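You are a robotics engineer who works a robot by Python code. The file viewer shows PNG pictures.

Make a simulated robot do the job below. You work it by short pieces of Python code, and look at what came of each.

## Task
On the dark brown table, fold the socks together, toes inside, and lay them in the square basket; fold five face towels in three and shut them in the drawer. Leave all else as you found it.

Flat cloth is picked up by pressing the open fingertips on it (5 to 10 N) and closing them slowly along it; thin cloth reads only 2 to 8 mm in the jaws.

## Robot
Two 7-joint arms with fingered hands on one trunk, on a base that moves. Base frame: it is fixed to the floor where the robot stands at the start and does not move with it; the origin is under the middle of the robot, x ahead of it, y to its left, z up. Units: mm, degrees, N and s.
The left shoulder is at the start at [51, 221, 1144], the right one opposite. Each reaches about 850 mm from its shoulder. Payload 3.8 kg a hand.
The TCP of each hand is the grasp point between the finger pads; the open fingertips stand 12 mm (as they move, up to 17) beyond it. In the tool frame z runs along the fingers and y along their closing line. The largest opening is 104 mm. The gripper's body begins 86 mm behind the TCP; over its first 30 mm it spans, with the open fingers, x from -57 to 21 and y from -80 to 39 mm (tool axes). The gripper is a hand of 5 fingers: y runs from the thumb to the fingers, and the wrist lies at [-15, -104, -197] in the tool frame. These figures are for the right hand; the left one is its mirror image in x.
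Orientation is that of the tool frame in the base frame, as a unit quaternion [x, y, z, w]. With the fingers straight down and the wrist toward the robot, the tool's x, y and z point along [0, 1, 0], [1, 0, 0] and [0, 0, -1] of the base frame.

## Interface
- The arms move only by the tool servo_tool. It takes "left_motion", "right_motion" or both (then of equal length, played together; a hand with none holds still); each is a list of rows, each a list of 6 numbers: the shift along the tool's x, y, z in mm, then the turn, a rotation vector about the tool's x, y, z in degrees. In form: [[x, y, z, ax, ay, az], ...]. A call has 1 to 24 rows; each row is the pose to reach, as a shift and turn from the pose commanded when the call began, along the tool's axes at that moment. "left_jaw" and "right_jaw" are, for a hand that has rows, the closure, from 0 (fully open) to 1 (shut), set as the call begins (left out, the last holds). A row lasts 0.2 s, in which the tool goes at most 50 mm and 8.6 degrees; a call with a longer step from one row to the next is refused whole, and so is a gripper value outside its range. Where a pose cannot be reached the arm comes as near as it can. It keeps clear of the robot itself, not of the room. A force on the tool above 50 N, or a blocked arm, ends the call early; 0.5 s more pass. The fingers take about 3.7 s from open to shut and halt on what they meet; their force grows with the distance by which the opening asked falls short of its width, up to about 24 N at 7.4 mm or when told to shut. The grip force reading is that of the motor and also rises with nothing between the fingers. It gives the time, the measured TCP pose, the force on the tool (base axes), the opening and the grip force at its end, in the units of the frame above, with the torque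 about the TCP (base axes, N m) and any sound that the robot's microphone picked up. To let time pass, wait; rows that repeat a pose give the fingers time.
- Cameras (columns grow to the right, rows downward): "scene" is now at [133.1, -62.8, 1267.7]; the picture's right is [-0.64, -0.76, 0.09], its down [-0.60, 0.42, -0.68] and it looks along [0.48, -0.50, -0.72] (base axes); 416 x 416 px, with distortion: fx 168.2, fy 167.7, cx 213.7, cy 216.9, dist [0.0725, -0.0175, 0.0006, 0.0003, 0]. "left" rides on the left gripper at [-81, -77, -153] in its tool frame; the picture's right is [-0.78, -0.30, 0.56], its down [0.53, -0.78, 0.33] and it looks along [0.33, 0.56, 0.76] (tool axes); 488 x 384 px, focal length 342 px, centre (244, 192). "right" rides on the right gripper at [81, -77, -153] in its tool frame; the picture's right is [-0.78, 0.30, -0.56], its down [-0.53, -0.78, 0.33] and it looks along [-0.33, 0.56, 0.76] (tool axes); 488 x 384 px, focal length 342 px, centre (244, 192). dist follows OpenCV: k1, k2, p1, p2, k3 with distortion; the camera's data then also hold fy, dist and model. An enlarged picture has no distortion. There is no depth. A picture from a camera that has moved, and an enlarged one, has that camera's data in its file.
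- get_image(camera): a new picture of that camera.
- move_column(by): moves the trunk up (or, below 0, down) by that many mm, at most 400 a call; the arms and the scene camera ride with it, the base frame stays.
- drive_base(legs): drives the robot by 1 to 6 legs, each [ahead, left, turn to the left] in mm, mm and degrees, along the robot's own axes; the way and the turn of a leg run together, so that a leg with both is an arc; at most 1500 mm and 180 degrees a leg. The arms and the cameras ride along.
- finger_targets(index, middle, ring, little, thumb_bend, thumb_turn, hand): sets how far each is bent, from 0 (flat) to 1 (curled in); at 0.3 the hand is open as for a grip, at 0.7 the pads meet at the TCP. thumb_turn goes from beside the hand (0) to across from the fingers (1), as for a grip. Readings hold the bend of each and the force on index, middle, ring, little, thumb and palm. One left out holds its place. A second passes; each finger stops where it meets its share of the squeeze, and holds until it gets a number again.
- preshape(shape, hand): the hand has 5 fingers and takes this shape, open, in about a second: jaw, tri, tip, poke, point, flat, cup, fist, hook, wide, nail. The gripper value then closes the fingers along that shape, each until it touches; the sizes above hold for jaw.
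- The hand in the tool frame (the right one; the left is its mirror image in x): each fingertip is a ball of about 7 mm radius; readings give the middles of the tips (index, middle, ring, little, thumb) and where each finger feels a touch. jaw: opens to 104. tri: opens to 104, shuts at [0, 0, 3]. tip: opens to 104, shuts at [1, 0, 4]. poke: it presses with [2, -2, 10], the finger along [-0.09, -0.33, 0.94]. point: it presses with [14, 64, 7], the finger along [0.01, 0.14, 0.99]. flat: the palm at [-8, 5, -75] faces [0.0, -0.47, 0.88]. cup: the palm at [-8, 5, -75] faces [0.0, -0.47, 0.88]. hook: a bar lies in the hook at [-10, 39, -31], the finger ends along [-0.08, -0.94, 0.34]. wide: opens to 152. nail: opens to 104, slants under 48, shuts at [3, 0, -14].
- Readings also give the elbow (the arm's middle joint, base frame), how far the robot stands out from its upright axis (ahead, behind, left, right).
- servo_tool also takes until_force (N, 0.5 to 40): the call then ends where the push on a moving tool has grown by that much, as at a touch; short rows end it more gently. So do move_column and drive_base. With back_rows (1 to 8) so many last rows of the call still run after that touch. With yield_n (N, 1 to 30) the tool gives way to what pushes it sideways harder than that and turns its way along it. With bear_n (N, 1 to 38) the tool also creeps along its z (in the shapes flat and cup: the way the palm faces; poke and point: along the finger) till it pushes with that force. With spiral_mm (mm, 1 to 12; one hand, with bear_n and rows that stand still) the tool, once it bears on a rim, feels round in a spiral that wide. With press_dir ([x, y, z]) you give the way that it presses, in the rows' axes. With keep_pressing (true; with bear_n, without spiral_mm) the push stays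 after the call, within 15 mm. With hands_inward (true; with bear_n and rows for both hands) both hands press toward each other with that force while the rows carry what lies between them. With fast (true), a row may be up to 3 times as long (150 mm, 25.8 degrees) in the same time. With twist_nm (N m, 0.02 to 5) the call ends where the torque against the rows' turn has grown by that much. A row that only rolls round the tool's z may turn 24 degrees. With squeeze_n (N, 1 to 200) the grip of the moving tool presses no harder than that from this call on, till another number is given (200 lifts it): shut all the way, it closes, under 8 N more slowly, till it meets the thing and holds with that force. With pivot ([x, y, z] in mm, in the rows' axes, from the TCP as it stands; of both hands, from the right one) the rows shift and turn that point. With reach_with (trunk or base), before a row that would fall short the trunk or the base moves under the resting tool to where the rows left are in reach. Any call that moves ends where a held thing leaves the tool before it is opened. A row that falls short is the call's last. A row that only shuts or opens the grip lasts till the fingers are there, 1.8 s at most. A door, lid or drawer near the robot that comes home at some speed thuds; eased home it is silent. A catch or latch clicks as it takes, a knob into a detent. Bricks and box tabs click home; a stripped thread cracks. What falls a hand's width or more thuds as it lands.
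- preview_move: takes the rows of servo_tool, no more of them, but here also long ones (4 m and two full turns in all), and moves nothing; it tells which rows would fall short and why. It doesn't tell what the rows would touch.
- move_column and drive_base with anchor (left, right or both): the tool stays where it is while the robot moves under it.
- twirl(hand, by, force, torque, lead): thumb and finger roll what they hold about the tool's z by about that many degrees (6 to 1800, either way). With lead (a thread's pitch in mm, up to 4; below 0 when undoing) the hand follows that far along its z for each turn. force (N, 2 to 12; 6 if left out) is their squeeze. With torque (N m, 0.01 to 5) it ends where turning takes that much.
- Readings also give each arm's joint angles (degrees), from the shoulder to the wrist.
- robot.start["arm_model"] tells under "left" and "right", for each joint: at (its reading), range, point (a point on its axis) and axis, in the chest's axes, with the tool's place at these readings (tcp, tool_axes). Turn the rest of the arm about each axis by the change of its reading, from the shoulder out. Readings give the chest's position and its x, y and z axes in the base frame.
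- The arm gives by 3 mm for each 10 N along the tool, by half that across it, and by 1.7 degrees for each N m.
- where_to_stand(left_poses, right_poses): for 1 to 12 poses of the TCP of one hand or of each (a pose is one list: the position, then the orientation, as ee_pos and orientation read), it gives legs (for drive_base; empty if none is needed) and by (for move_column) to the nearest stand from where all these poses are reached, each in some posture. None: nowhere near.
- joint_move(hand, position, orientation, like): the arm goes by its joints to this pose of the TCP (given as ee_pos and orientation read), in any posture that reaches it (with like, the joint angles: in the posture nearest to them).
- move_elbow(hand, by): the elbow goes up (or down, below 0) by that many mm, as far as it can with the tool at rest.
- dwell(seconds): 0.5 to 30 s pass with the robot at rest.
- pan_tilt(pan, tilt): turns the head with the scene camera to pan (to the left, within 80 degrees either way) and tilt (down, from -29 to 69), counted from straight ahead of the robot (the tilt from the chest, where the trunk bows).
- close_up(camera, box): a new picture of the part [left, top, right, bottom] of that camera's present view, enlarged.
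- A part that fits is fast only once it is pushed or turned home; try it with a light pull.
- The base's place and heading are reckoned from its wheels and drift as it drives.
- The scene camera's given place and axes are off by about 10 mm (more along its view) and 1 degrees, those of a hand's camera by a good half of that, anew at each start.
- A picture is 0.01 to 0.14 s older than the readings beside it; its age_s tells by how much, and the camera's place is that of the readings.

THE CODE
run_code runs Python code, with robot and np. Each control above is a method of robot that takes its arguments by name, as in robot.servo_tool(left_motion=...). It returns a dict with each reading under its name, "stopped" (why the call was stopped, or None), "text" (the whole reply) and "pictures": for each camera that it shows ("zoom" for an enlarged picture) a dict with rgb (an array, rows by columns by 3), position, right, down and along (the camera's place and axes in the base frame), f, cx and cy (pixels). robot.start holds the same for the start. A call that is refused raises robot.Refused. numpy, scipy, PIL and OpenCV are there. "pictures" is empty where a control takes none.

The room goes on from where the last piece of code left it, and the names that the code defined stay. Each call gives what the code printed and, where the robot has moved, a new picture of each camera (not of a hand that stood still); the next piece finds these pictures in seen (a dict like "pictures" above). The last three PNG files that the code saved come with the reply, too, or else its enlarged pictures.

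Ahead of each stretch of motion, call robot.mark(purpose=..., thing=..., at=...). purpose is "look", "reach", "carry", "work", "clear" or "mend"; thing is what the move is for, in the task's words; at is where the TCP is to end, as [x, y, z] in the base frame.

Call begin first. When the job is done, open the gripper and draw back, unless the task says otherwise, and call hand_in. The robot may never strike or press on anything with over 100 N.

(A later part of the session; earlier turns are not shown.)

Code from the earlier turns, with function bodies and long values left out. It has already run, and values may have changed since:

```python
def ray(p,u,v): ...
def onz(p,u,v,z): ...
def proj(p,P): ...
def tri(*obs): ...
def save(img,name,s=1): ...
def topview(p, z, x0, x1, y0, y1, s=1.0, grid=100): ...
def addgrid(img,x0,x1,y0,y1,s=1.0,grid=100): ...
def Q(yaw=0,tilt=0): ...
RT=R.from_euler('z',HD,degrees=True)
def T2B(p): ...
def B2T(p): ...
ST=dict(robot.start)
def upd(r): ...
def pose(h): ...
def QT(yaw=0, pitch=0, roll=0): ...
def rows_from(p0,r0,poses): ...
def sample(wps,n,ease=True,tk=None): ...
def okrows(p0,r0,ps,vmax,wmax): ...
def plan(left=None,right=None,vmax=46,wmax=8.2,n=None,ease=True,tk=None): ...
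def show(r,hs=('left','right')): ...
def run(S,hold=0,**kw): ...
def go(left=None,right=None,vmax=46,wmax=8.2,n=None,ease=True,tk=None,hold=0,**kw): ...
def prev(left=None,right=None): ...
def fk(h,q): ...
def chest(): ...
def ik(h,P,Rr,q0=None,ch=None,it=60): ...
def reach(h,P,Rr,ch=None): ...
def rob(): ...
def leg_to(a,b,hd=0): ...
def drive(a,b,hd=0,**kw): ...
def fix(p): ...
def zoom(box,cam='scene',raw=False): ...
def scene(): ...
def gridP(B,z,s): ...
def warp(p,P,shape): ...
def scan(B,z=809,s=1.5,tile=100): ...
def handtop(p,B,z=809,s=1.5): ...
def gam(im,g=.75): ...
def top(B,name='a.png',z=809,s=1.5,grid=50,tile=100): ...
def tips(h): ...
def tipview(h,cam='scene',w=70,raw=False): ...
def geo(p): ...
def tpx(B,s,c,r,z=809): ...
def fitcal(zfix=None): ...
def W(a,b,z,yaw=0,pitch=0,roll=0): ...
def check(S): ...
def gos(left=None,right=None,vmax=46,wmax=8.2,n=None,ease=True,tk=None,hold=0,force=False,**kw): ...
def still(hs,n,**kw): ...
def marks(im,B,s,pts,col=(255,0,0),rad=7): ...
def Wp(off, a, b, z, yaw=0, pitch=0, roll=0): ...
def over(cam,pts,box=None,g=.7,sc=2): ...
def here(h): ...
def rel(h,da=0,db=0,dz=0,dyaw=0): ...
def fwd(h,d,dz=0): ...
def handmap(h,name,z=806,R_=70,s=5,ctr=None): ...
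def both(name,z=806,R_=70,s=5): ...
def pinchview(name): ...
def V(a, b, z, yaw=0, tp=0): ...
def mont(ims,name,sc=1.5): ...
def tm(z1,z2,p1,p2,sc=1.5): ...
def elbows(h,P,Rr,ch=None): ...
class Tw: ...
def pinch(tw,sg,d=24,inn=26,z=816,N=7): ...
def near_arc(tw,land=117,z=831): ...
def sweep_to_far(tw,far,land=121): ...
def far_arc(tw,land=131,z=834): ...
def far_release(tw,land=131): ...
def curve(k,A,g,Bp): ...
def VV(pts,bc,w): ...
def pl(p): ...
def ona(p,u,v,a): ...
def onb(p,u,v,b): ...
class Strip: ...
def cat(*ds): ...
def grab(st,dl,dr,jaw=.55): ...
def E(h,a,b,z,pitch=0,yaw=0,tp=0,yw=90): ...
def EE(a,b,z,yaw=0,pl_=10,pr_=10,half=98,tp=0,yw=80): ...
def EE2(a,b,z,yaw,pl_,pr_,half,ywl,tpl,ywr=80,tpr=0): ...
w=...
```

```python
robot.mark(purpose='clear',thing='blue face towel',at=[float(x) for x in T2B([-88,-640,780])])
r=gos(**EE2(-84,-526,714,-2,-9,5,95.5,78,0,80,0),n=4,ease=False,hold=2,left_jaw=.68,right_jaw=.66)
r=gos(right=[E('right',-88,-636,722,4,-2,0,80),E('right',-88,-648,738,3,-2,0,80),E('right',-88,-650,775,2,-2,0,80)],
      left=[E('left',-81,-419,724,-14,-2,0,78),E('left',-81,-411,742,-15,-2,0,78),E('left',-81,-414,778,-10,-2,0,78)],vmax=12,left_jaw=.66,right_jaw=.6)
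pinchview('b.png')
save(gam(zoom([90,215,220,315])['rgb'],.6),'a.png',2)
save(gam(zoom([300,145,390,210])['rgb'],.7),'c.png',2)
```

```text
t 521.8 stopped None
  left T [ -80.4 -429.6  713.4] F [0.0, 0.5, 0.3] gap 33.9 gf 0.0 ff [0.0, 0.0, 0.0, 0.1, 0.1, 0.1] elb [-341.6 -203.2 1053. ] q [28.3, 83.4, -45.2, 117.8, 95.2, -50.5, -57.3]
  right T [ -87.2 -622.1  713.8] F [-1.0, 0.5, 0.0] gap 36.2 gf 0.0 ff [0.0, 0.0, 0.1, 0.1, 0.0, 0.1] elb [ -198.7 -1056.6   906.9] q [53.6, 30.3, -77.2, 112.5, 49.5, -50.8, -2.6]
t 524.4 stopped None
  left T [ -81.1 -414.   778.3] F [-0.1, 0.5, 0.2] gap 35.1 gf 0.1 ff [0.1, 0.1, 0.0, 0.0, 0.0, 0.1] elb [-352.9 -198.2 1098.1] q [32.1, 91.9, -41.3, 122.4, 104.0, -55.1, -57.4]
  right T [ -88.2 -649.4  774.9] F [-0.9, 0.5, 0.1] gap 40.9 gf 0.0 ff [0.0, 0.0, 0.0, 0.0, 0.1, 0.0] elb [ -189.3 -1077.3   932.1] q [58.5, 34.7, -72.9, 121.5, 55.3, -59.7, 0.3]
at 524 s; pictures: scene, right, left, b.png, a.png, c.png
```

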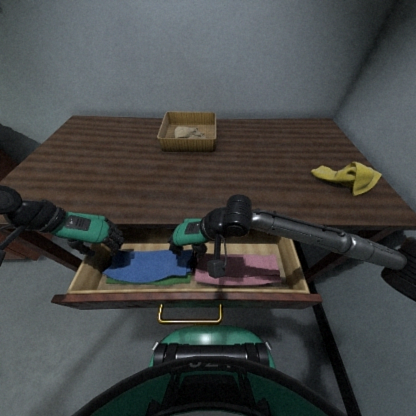

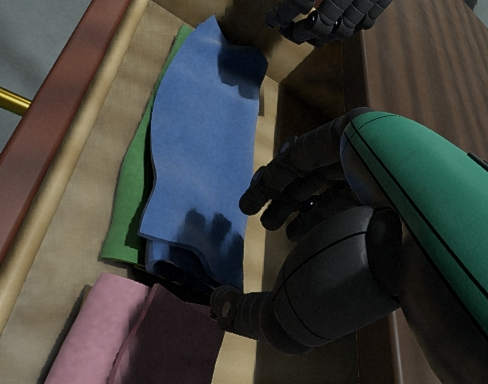

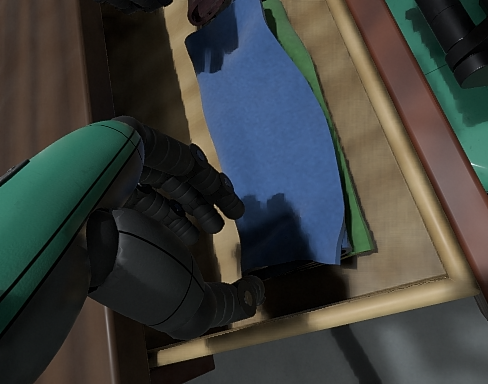

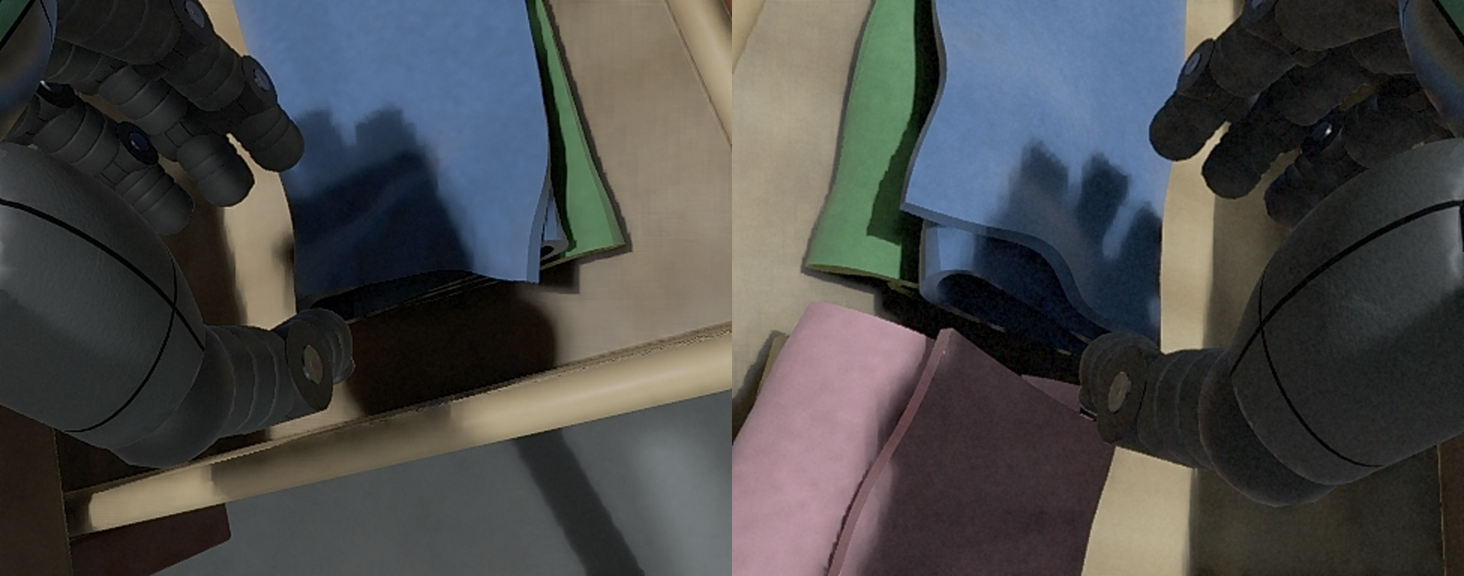

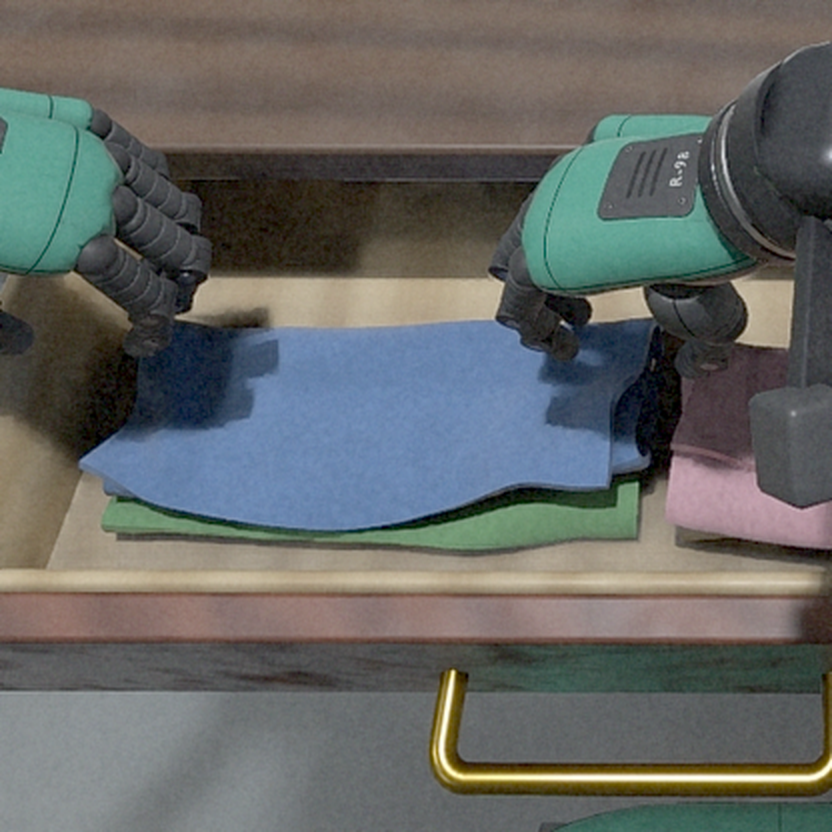

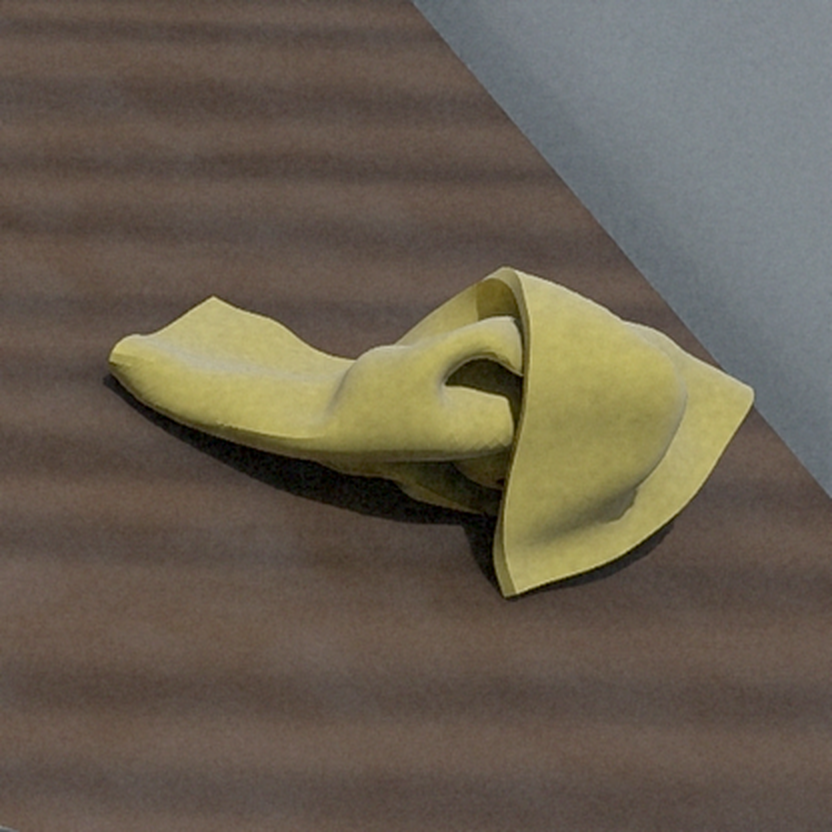

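```python
Y0=zoom([300,145,390,210])
for nm,uv in[('N',(510,597)),('R',(752,398)),('F',(212,297)),('edge',(600,568)),('edge2',(670,515))]:
    print(nm,B2T(onz(Y0,uv[0]/2,uv[1]/2,804)))
q,e,el=ik('right',*W(118,-1178,870,-15,5));print(e,B2T(el),q.round())
robot.mark(purpose='reach',thing='yellow face towel',at=[float(x) for x in T2B([120,-1178,818])])
r=gos(left=[E('left',-70,-425,850,-5,-2,0,70),E('left',20,-470,915,0,0,8,45),V(130,-560,950,-20,15)],
      right=[E('right',-75,-660,850,2,-2,0,75),E('right',30,-850,905,0,0,4,45),W(90,-1090,905,0,6),W(105,-1170,872,-15,6)],right_jaw=.68,left_jaw=.66)
K1=robot.get_image(camera='right')['pictures']['right'];save(gam(K1['rgb'],.65),'a.png',2)
Y1=zoom([300,135,400,215]);save(gam(Y1['rgb'],.7),'b.png',2)
save(gam(zoom([90,215,300,315])['rgb'],.6),'c.png',2.4)
```

```text
N [  104.  -1178.5   804. ]
R [  205.7 -1321.3   804. ]
F [  268.3 -1141.2   804. ]
edge [  117.4 -1216.5   804. ]
edge2 [  143.2 -1255.2   804. ]
0.10898350735890772 [ -327.  -1219.4  1068.8] [ 55.  82. -46. 100.  59. -53.  39.]
t 529.1 stopped None
  left T [ 129.  -560.2  950.5] F [0.1, 0.6, 0.1] gap 35.1 gf 0.0 ff [0.1, 0.1, 0.0, 0.0, 0.0, 0.1] elb [-207.8 -284.   980. ] q [59.9, 48.9, -39.3, 118.9, 42.5, -74.4, 29.9]
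  right T [  104.4 -1170.5   874.4] F [-0.8, 0.5, 0.2] gap 33.1 gf 0.0 ff [0.0, 0.1, 0.0, 0.0, 0.0, 0.0] elb [ -339.3 -1222.3  1079.9] q [53.2, 85.7, -46.0, 104.8, 58.4, -52.4, 42.5]
at 529 s; pictures: scene, right, left, a.png, b.png, c.png
```

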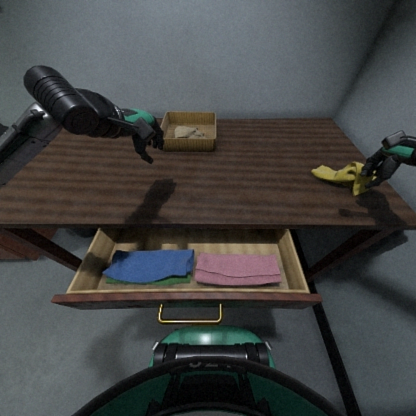

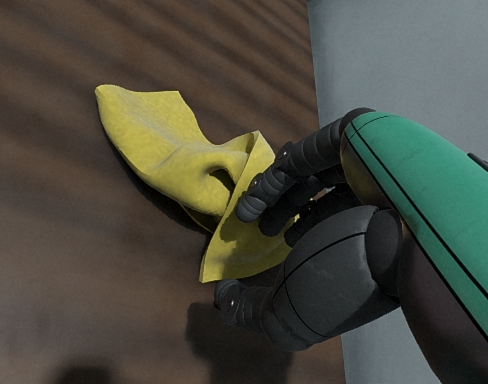

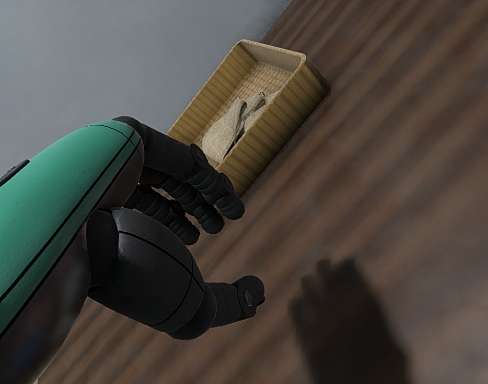

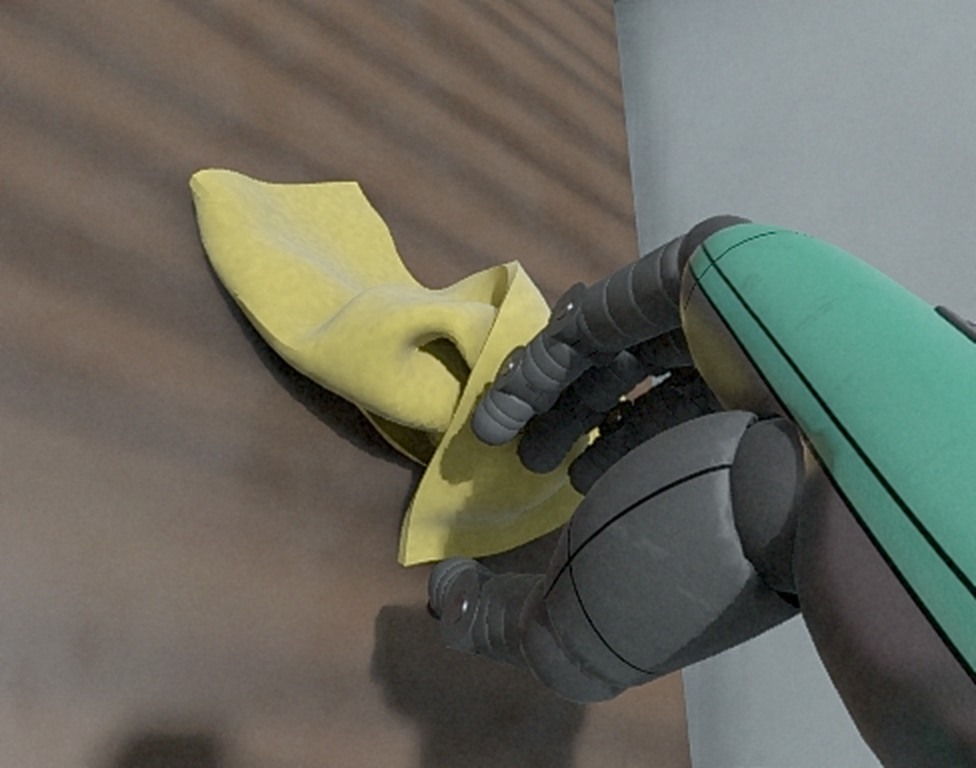

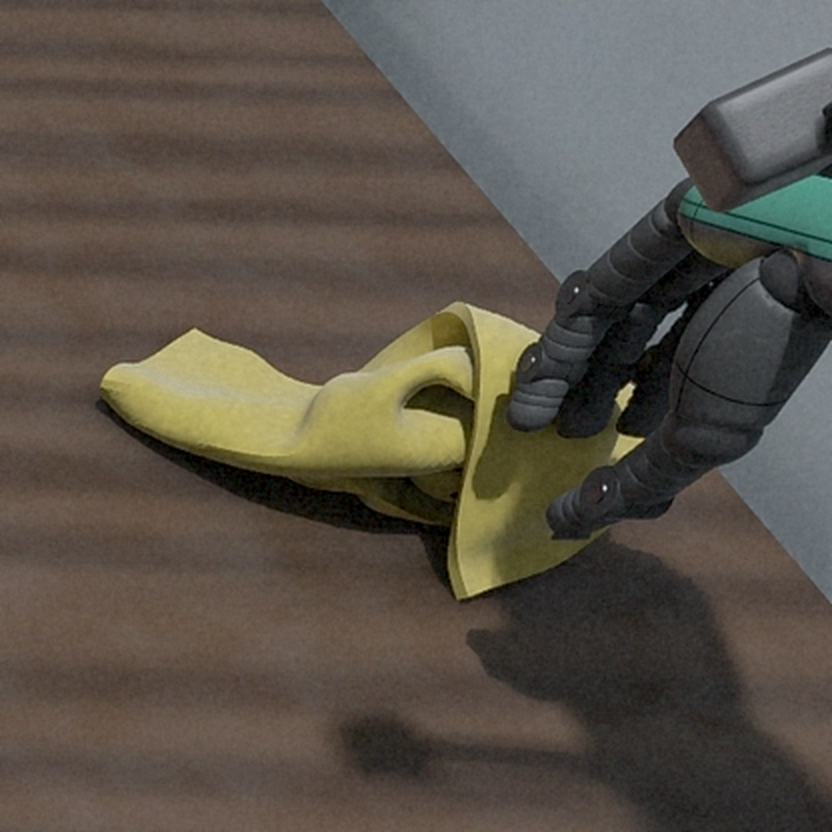

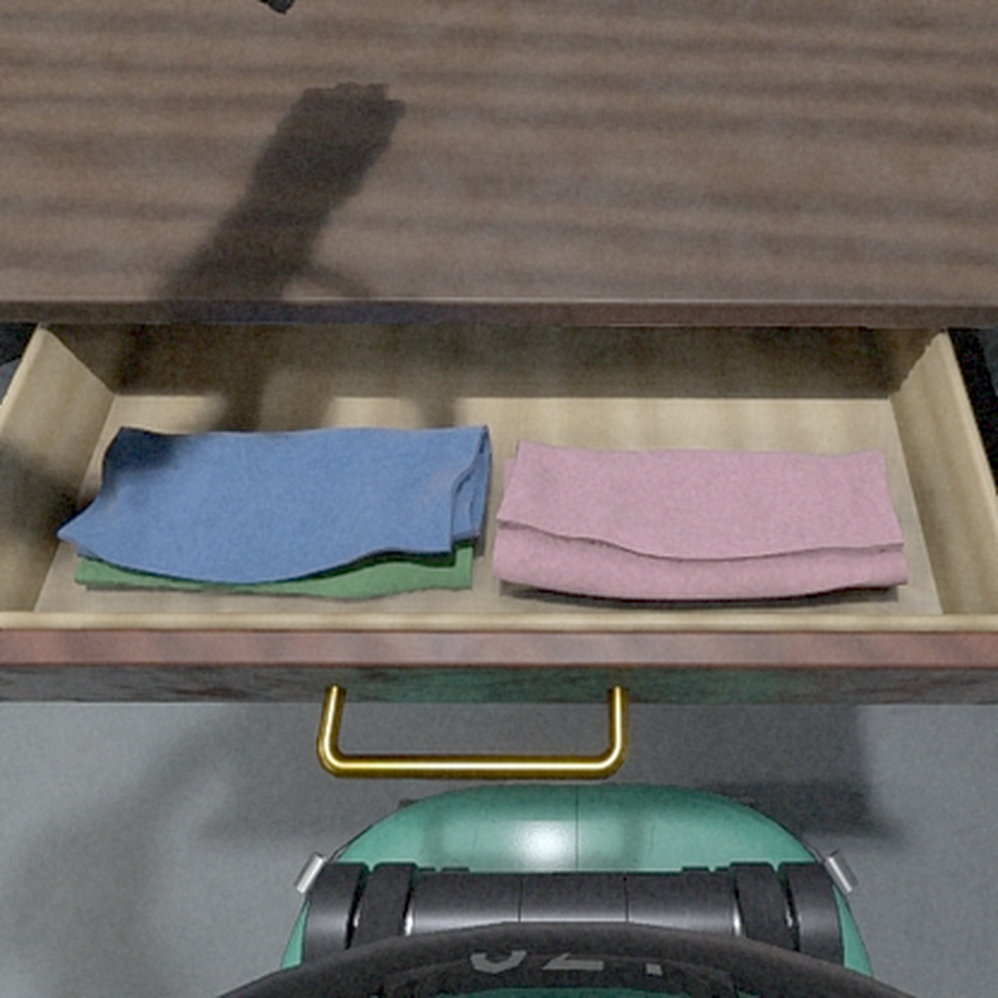

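```python
for nm,a,b in[('N',(403,564),(460,599)),('top',(514,262),(462,303)),('F',(358,183),(195,328)),('thumb',(450,585),(565,515)),('index',(495,420),(530,408))]:
    X,e=tri((K1,a[0]/2,a[1]/2),(Y1,b[0]/2,b[1]/2));print(nm,B2T(X),np.round(e,1))
print([B2T(t) for t in tips('right')])
for uv in[(403,564),(450,560),(500,550),(550,532)]: print(B2T(onz(K1,uv[0]/2,uv[1]/2,805)))
curve(K1,[(405,530),(420,485),(445,435),(475,375)],Y1,[(460,599),(453,560),(460,500),(470,440),(477,380),(474,330)])
```

```text
N [  110.3 -1185.1   797.7] [0. 0.]
top [  191.8 -1175.    875.1] [3. 3.]
F [  266.1 -1138.7   808.4] [1.8 1.8]
thumb [   85.2 -1164.1   864.6] [0.4 0.4]
index [  134.5 -1173.6   870.1] [1.2 1.2]
[array([  128.3, -1169.8,   872.8]), array([  124.5, -1187.9,   873.9]), array([  120.9, -1203.6,   876.4]), array([  117.2, -1217.5,   888.7]), array([   80.6, -1164.4,   868.8])]
[  107.9 -1181.2   805. ]
[  113.3 -1200.7   805. ]
[  122.  -1223.6   805. ]
[  135.3 -1249.6   805. ]
(405, 530) [  117.8 -1177.3   811.3] 0.0
(420, 485) [  125.6 -1169.7   832.9] 0.0
(445, 435) [  137.4 -1168.5   848.6] 0.1
(475, 375) [  152.3 -1168.3   864.7] 0.0
at 529 s; pictures: none, as the robot has not moved
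```

```python
tt=np.array([0,-22,2.8])
def Th(a,b,z,yaw,tp):
    p,q=V(a,b,z,yaw,tp);return (p-q.apply(tt),q)
for p in(Th(119,-1203,812,0,42),Th(70,-1200,812,0,0)):
    q,e,el=ik('right',*p);print(round(e),B2T(el),q.round())
r=gos(right=[Th(112,-1198,845,-4,32),Th(119,-1203,818,0,42)],vmax=14,right_jaw=.71)
r=gos(right=[Th(119,-1203,803,0,42)],vmax=4,ease=False,until_force=2.5)
print(B2T(tips('right')[4]))
K1=robot.get_image(camera='right')['pictures']['right'];save(gam(K1['rgb'],.65),'a.png',2)
Y1=zoom([300,135,400,215]);save(gam(Y1['rgb'],.7),'b.png',2)
```

```text
0 [ -355.5 -1224.3  1079.8] [ 57.  89. -78.  96. -75. -22. 163.]
0 [ -336.5 -1221.2  1070.6] [ 50.  84. -49.  92.  79. -43.   9.]
t 531.3 stopped None
  right T [  133.1 -1202.6   834.7] F [-0.2, 0.4, 0.7] gap 29.0 gf 0.2 ff [0.0, 0.1, 0.1, 0.0, 0.0, 0.1] elb [ -358.3 -1224.9  1083. ] q [56.8, 89.8, -76.7, 96.8, -71.6, -21.4, 160.2]
t 532.7 stopped stopped in row 4 (right hand): the force on the tool changed by as much as was asked; the commanded pose now lies on the row's line, as far along as the tool got
  right T [  133.5 -1202.9   827.4] F [-0.2, 0.6, 2.0] gap 30.7 gf 0.1 ff [0.0, 0.0, 0.0, 0.0, 0.0, 0.0] elb [ -355.4 -1224.5  1079. ] q [56.0, 88.9, -77.0, 95.4, -75.6, -22.6, 163.8]
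[  119.2 -1203.2   810.6]
at 533 s; pictures: scene, right, a.png, b.png
```

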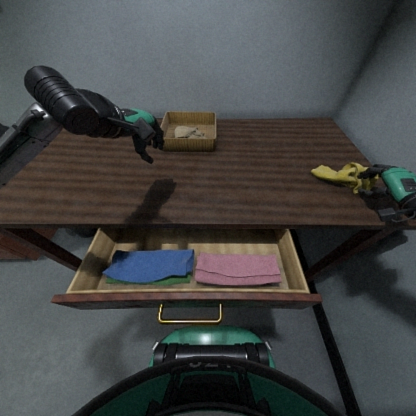

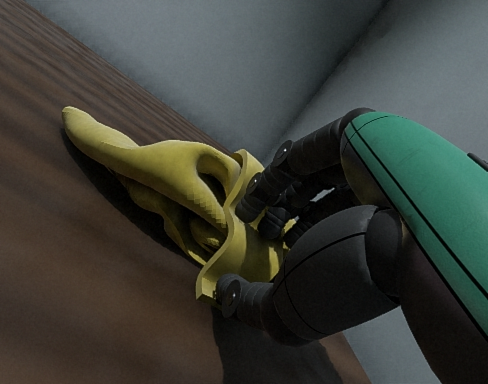

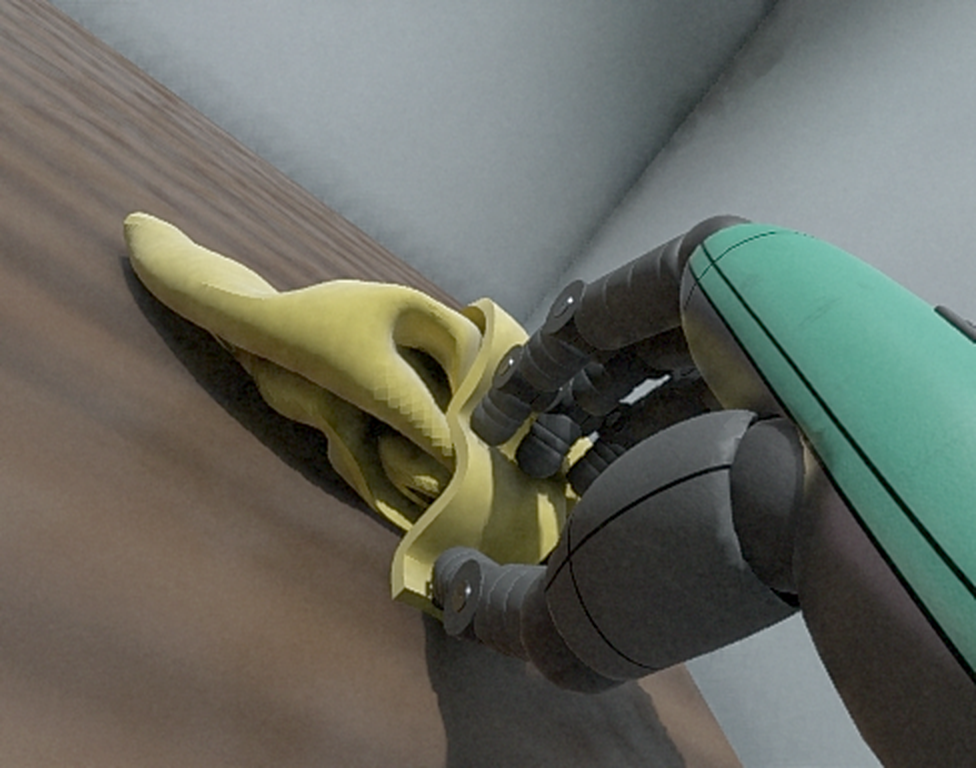

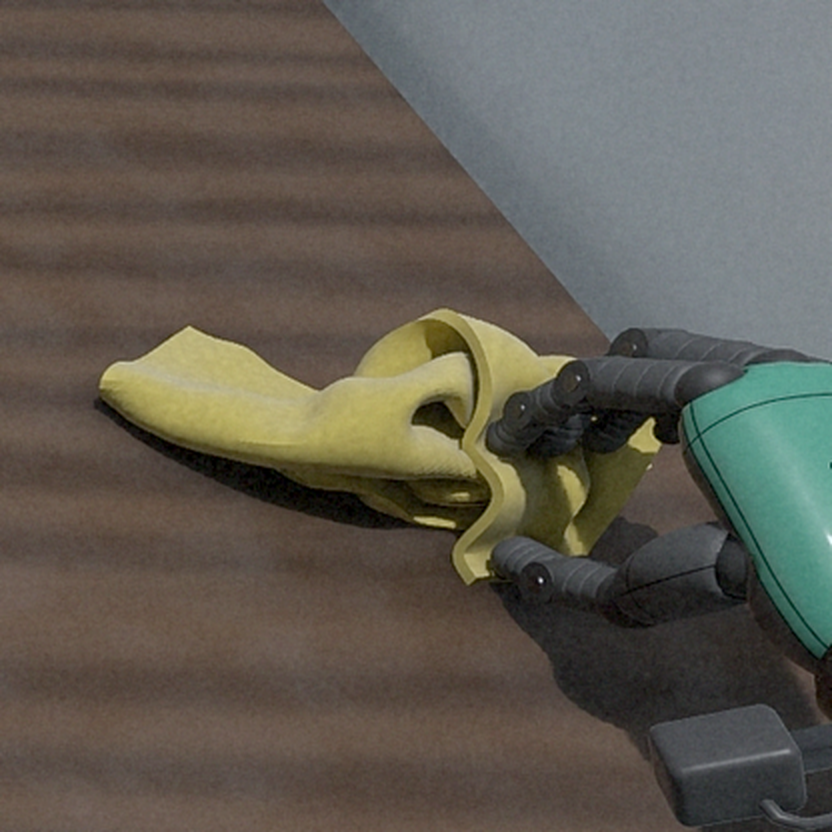

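```python
robot.mark(purpose='work',thing='yellow face towel, draw the corner out and pinch it',at=[float(x) for x in T2B([84,-1195,816])])
dn=pose('right')[1].inv().apply([0,0,-1])
r=gos(right=[Th(92,-1200,810.5,0,34),Th(72,-1197,810.5,0,18),Th(62,-1195,810.5,0,2)],vmax=8,wmax=3.5,bear_n=4,press_dir=[float(x) for x in dn])
print(B2T(tips('right')[4]))
K1=robot.get_image(camera='right')['pictures']['right'];save(gam(K1['rgb'],.65),'a.png',2)
handmap('right','b.png',807,70,5);
```

```text
t 536.1 stopped None
  right T [   85.3 -1193.8   814.3] F [0.0, -0.2, 5.4] gap 23.5 gf 0.6 ff [0.0, 0.0, 0.1, 0.0, 0.0, 0.0] elb [ -244.7 -1146.6  1246. ] q [-23.8, 134.9, -16.2, 96.3, 45.3, 6.8, 87.4]
[   67.6 -1194.4   810.3]
at 536 s; pictures: scene, right, a.png, b.png
```

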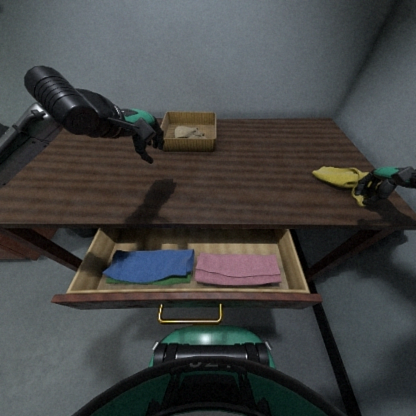

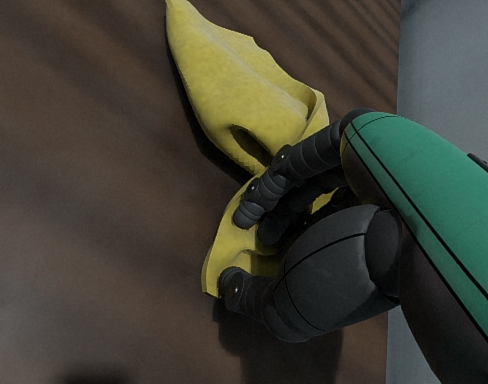

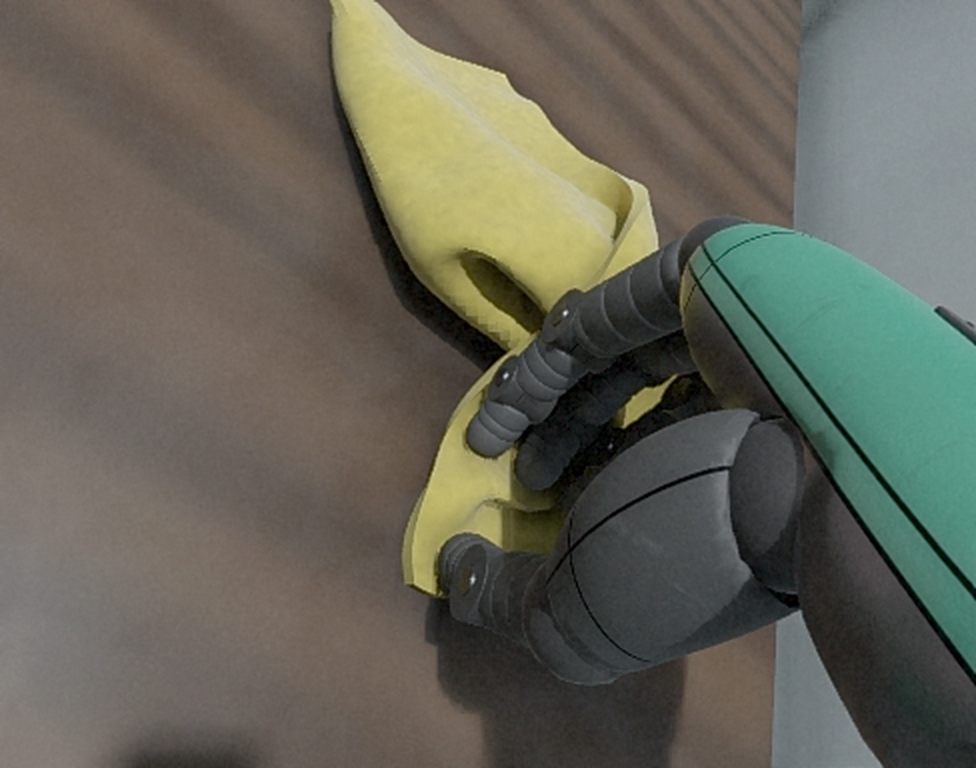

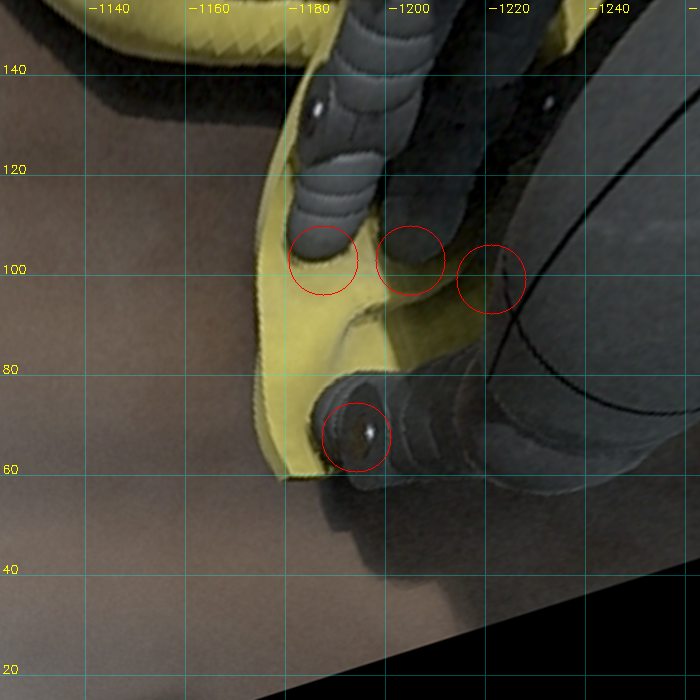

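```python
r=gos(right=[fwd('right',6)],n=6,ease=False,hold=2,bear_n=7,right_jaw=1.0)
robot.mark(purpose='carry',thing='yellow face towel, lift to hang',at=[float(x) for x in T2B([200,-930,1160])])
r=gos(right=[V(115,-1185,890,0,6)],vmax=20)
K1=robot.get_image(camera='right')['pictures']['right'];save(gam(K1['rgb'],.65),'a.png',2)
Y1=zoom([300,115,410,215]);save(gam(Y1['rgb'],.7),'b.png',2)
```

```text
t 538.4 stopped None
  right T [   90.7 -1192.9   813. ] F [-0.4, 0.6, 7.6] gap 5.2 gf 24.1 ff [0.0, 0.1, 0.0, 0.0, 0.1, 0.0] elb [ -239.1 -1143.5  1244.1] q [-25.4, 135.5, -15.2, 95.0, 45.6, 7.3, 87.9]
t 539.6 stopped stopped in row 4 (right hand): the held thing left the tool; the commanded pose is now the measured one
  right T [  101.6 -1191.1   849.1] F [-0.9, 0.7, 0.1] gap 0.0 gf 0.0 ff [0.0, 0.0, 0.0, 0.1, 0.0, 0.1] elb [ -242.  -1128.8  1266.1] q [-21.5, 139.9, -17.9, 95.8, 46.5, 9.9, 90.7]
at 541 s; pictures: scene, right, a.png, b.png
```

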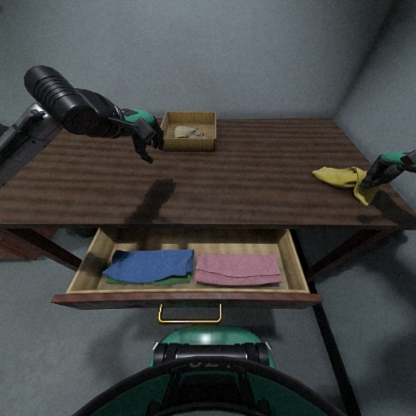

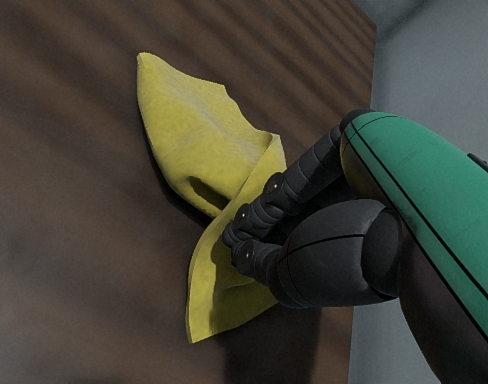

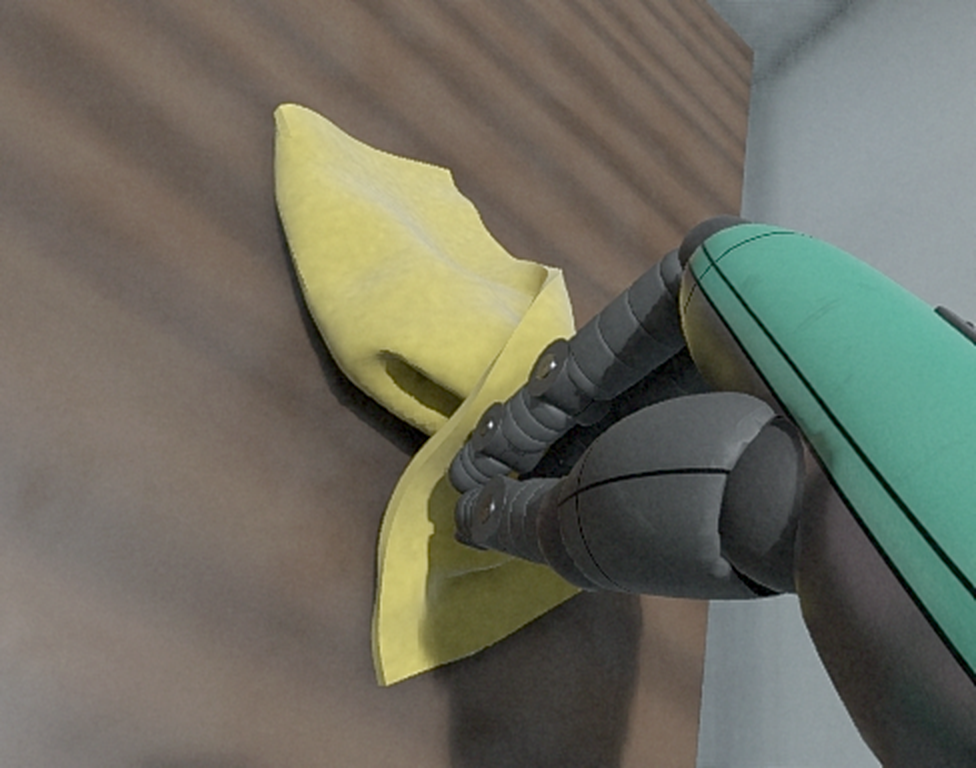

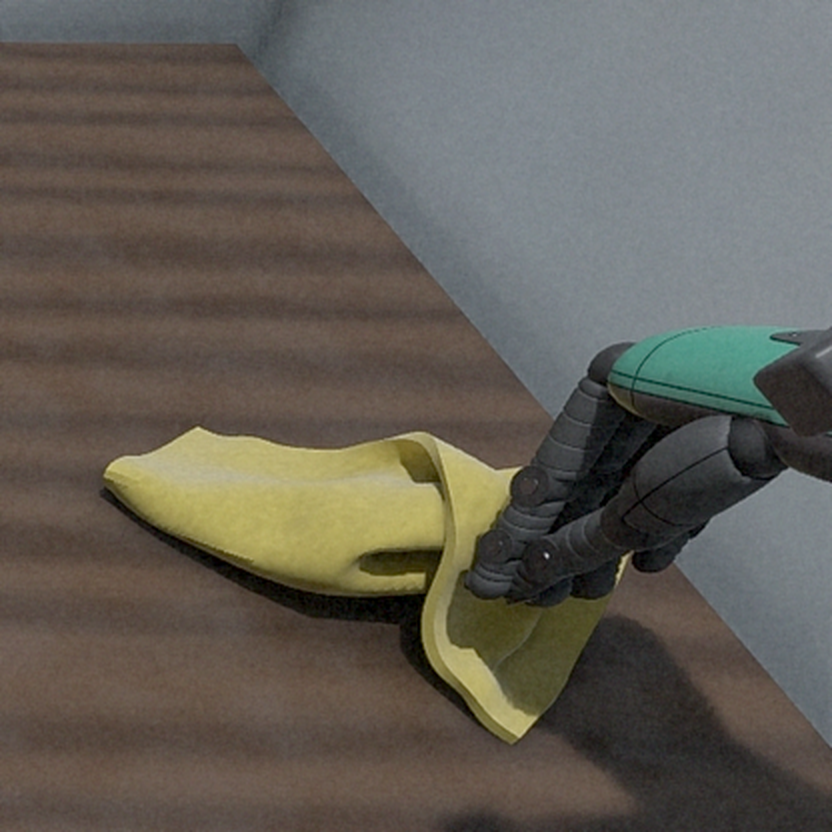

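```python
robot.mark(purpose='mend',thing='yellow face towel, pinch the corner again',at=[float(x) for x in T2B([85,-1197,816])])
r=upd(robot.move_elbow(hand='right',by=-190));show(r,['right'])
handmap('right','b.png',806,80,5);
K1=robot.get_image(camera='right')['pictures']['right']
for uv in[(381,685),(450,660),(520,620),(580,592)]: print(B2T(onz(K1,uv[0]/2,uv[1]/2,805)))
curve(K1,[(375,620),(382,530),(410,470),(450,425)],Y1,[(513,742),(480,715),(440,680),(425,640),(430,590),(445,545),(447,490)])
```

```text
t 543.2 stopped None
  right T [  101.8 -1190.9   849.3] F [-0.6, 0.6, 0.0] gap 0.0 gf 23.9 ff [0.0, 0.0, 0.1, 0.0, 0.1, 0.0] elb [ -273.3 -1166.   1239.9] q [-17.2, 128.4, -11.4, 95.7, -33.9, 8.6, 160.9]
[   60.9 -1195.9   805. ]
[   75.8 -1215.1   805. ]
[   98.1 -1236.7   805. ]
[  118.7 -1259.3   805. ]
(375, 620) [   77.8 -1188.8   800.9] 0.1
(382, 530) [  100.7 -1177.9   807.4] 0.1
(410, 470) [  115.  -1173.3   822.9] 0.1
(450, 425) [  126.9 -1174.5   837.3] 0.1
at 544 s; pictures: scene, b.png
```

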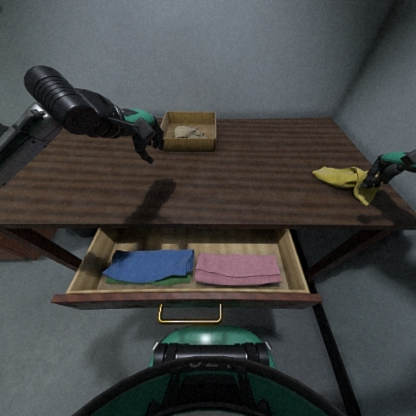

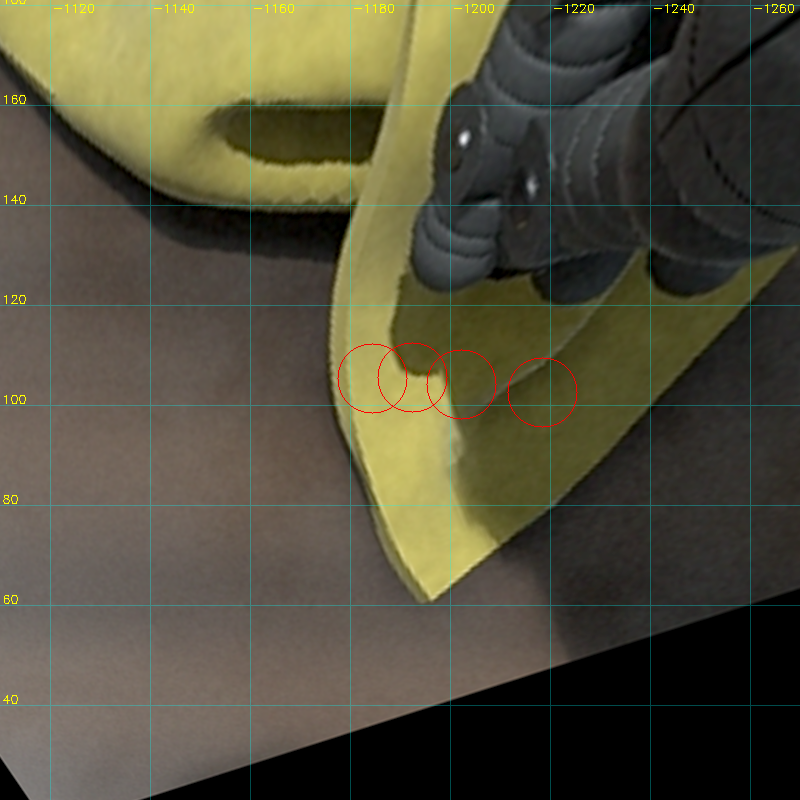

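```python
def fkw(h,q):
    c,A=chest();x,Rx,pts,axs=fk(h,q);return B2T(A@x+c),B2T(A@pts[3]+c),B2T(A@pts[5]+c),A@Rx
q0=np.array(ST['right_joint angles'])
tgt=W(85,-1195,875,8,3)
q1,e,el=ik('right',*tgt,[53,85,-46,105,58,-52,42],None,100);print(q1.round(),e,B2T(el))
for t in np.linspace(0,1,9):
    x,el,wr,Rx=fkw('right',q0+(q1-q0)*t);print(round(t,2),x.round(),el.round(),wr.round(),RT.inv().apply(Rx[:,2]).round(2))
```

```text
[ 52.  90. -46.  95.  92. -45.  -4.] 0.02033287492976743 [ -354.5 -1225.3  1096. ]
0.0 [  102. -1191.   849.] [ -274. -1166.  1240.] [  -16. -1206.  1039.] [ 0.1 -0.  -1. ]
0.12 [  121. -1226.   893.] [ -304. -1181.  1235.] [  -32. -1230.  1055.] [ 0.3 -0.  -1. ]
0.25 [  128. -1268.   926.] [ -331. -1194.  1223.] [  -47. -1248.  1064.] [ 0.4 -0.1 -0.9]
0.38 [  122. -1307.   942.] [ -352. -1205.  1205.] [  -58. -1260.  1067.] [ 0.4 -0.2 -0.9]
0.5 [  108. -1333.   939.] [ -367. -1214.  1184.] [  -64. -1265.  1065.] [ 0.4 -0.3 -0.9]
0.62 [   94. -1336.   920.] [ -375. -1220.  1160.] [  -63. -1265.  1062.] [ 0.3 -0.3 -0.9]
0.75 [   85. -1312.   895.] [ -375. -1224.  1136.] [  -56. -1258.  1060.] [ 0.2 -0.2 -1. ]
0.88 [   83. -1263.   877.] [ -368. -1226.  1114.] [  -44. -1245.  1061.] [ 0.1 -0.1 -1. ]
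1.0 [   85. -1195.   875.] [ -354. -1225.  1096.] [  -27. -1226.  1067.] [ 0.1  0.  -1. ]
at 544 s; pictures: none, as the robot has not moved
```

```python
r=gos(right=[V(94,-1205,842,4,2)],n=7,right_jaw=.64)
handmap('right','b.png',806,70,5);
```

```text
t 547.7 stopped None
  right T [   93.9 -1205.4   841.4] F [-0.7, 0.8, 0.2] gap 38.6 gf 0.1 ff [0.0, 0.0, 0.0, 0.0, 0.0, 0.0] elb [ -282.8 -1179.8  1223.2] q [-17.5, 123.5, -9.8, 92.0, -30.7, 14.2, 150.4]
at 548 s; pictures: scene, right, b.png
```

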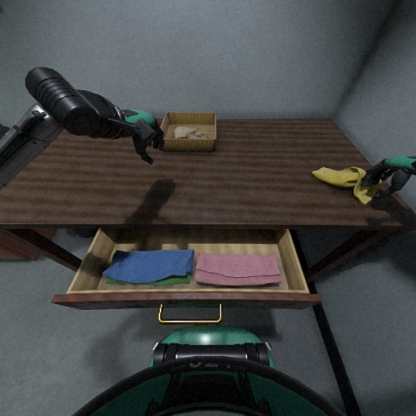

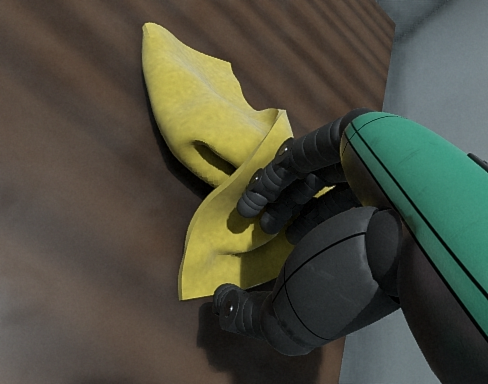

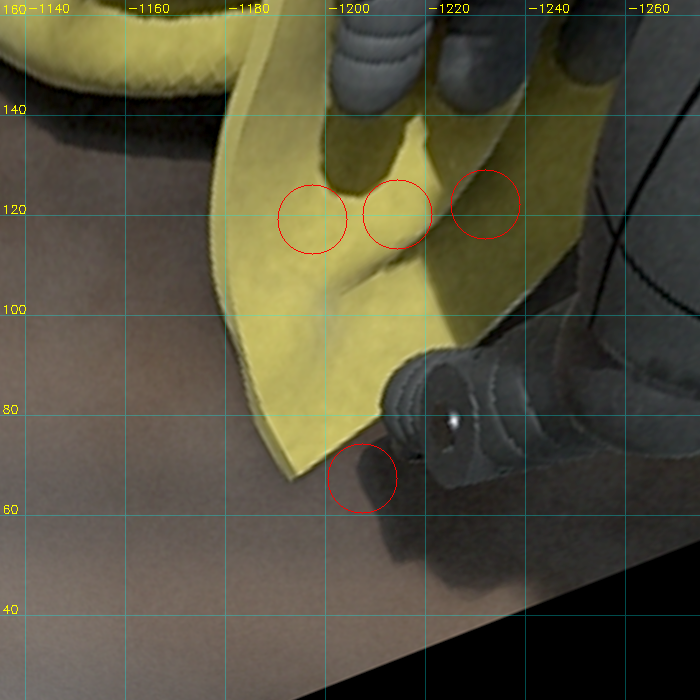

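```python
r=gos(right=[V(103,-1206,830,4,1),V(103,-1206,816,4,0)],vmax=9)
r=still(['right'],5,bear_n=7)
K1=robot.get_image(camera='right')['pictures']['right'];save(gam(zoom([140,130,340,350],'right')['rgb'],.65),'a.png',1.5)
r=gos(right=[fwd('right',12)],n=7,ease=False,hold=2,bear_n=7,right_jaw=1.0)
save(gam(zoom([140,130,340,350],'right')['rgb'],.65),'b.png',1.5)
```

```text
t 549.0 stopped None
  right T [  103.3 -1205.8   818.2] F [-1.9, 0.4, 4.1] gap 38.6 gf 0.0 ff [0.1, 0.1, 0.1, 0.0, 0.0, 0.0] elb [ -262.7 -1177.9  1209. ] q [-26.5, 123.7, -3.7, 87.4, -29.8, 15.0, 149.6]
t 550.4 stopped None
  right T [  103.7 -1206.    815.8] F [-2.2, 1.0, 5.6] gap 38.9 gf 0.0 ff [0.1, 0.0, 0.0, 0.1, 0.0, 0.0] elb [ -261.9 -1177.7  1207. ] q [-27.1, 123.5, -3.2, 87.2, -29.7, 14.6, 149.3]
t 552.7 stopped None
  right T [  116.  -1204.8   814.7] F [-0.1, 0.4, 7.5] gap 0.0 gf 24.3 ff [0.0, 0.0, 0.0, 0.0, 0.0, 0.0] elb [ -251.3 -1174.7  1201.8] q [-31.0, 124.5, 0.2, 84.3, -28.8, 15.5, 149.2]
at 553 s; pictures: scene, right, a.png, b.png
```

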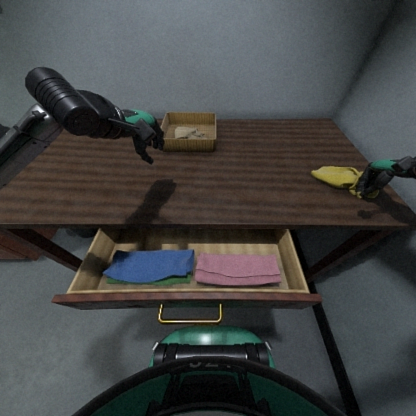

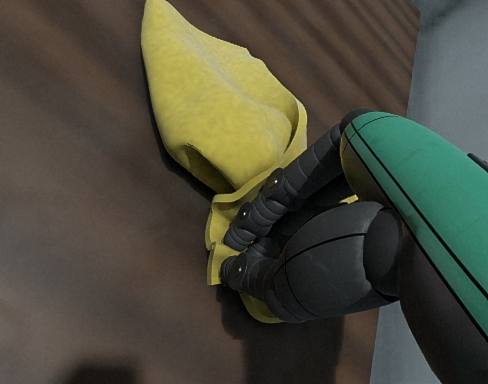

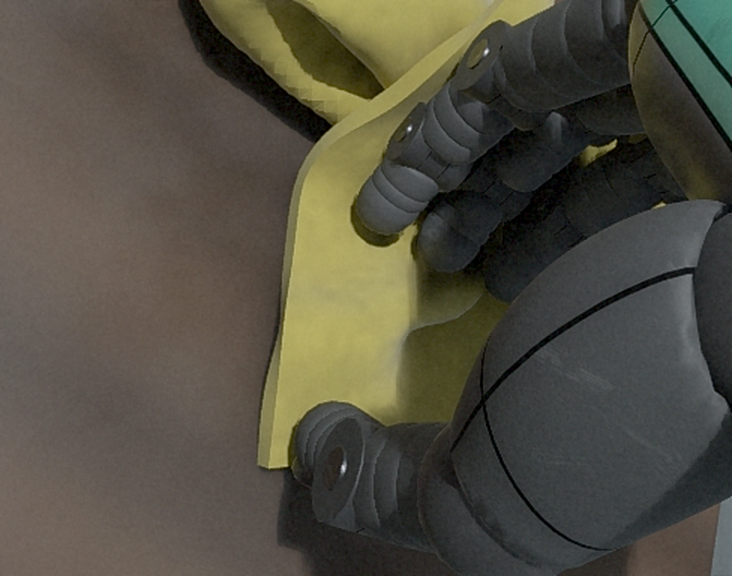

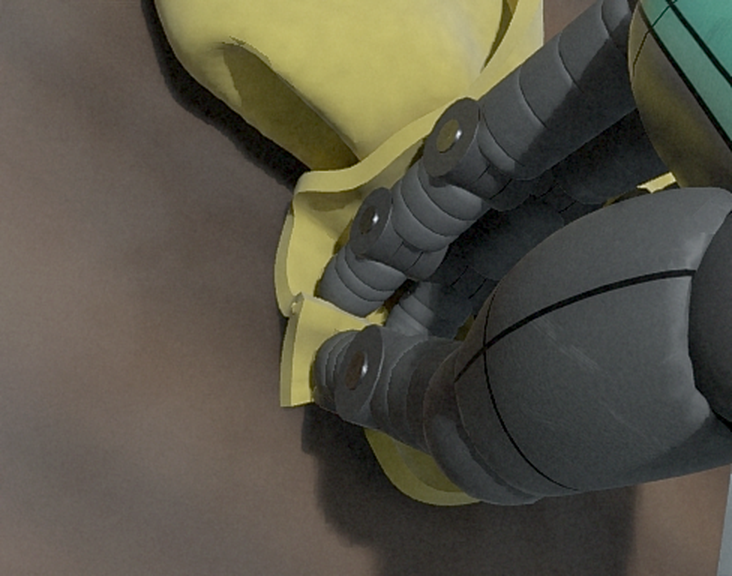

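```python
robot.mark(purpose='carry',thing='yellow face towel, lift to hang',at=[float(x) for x in T2B([230,-930,1160])])
print(check(plan(right=[V(130,-1185,880,4,0),V(175,-1080,985,6,8),V(230,-930,1160,10,38)],vmax=22)))
r=gos(right=[V(128,-1190,870,4,0),V(165,-1110,960,5,2)],vmax=16)
K1=robot.get_image(camera='right')['pictures']['right'];save(gam(K1['rgb'],.65),'a.png',2)
Y1=zoom([280,70,410,215]);save(gam(Y1['rgb'],.7),'b.png',2)
```

```text
right hand would fall short: row 15, 16, 17, 18, 19, 20, 21, 22, 23, 24 (row 15: joint 2, 7 at its end (1 is at the shoulder); short by 22.0 mm and 3.0 degrees; another posture of the arm reaches the last pose; with reach_with the robot looks for a place from which the rows are in reach)
False
t 556.4 stopped None
  right T [  164.8 -1110.5   957.1] F [-0.5, 0.5, 0.1] gap 0.0 gf 23.9 ff [0.1, 0.1, 0.1, 0.0, 0.1, 0.0] elb [ -240.8 -1105.1  1289. ] q [-18.1, 144.1, -1.1, 88.5, -23.4, 23.4, 163.6]
at 557 s; pictures: scene, right, a.png, b.png
```

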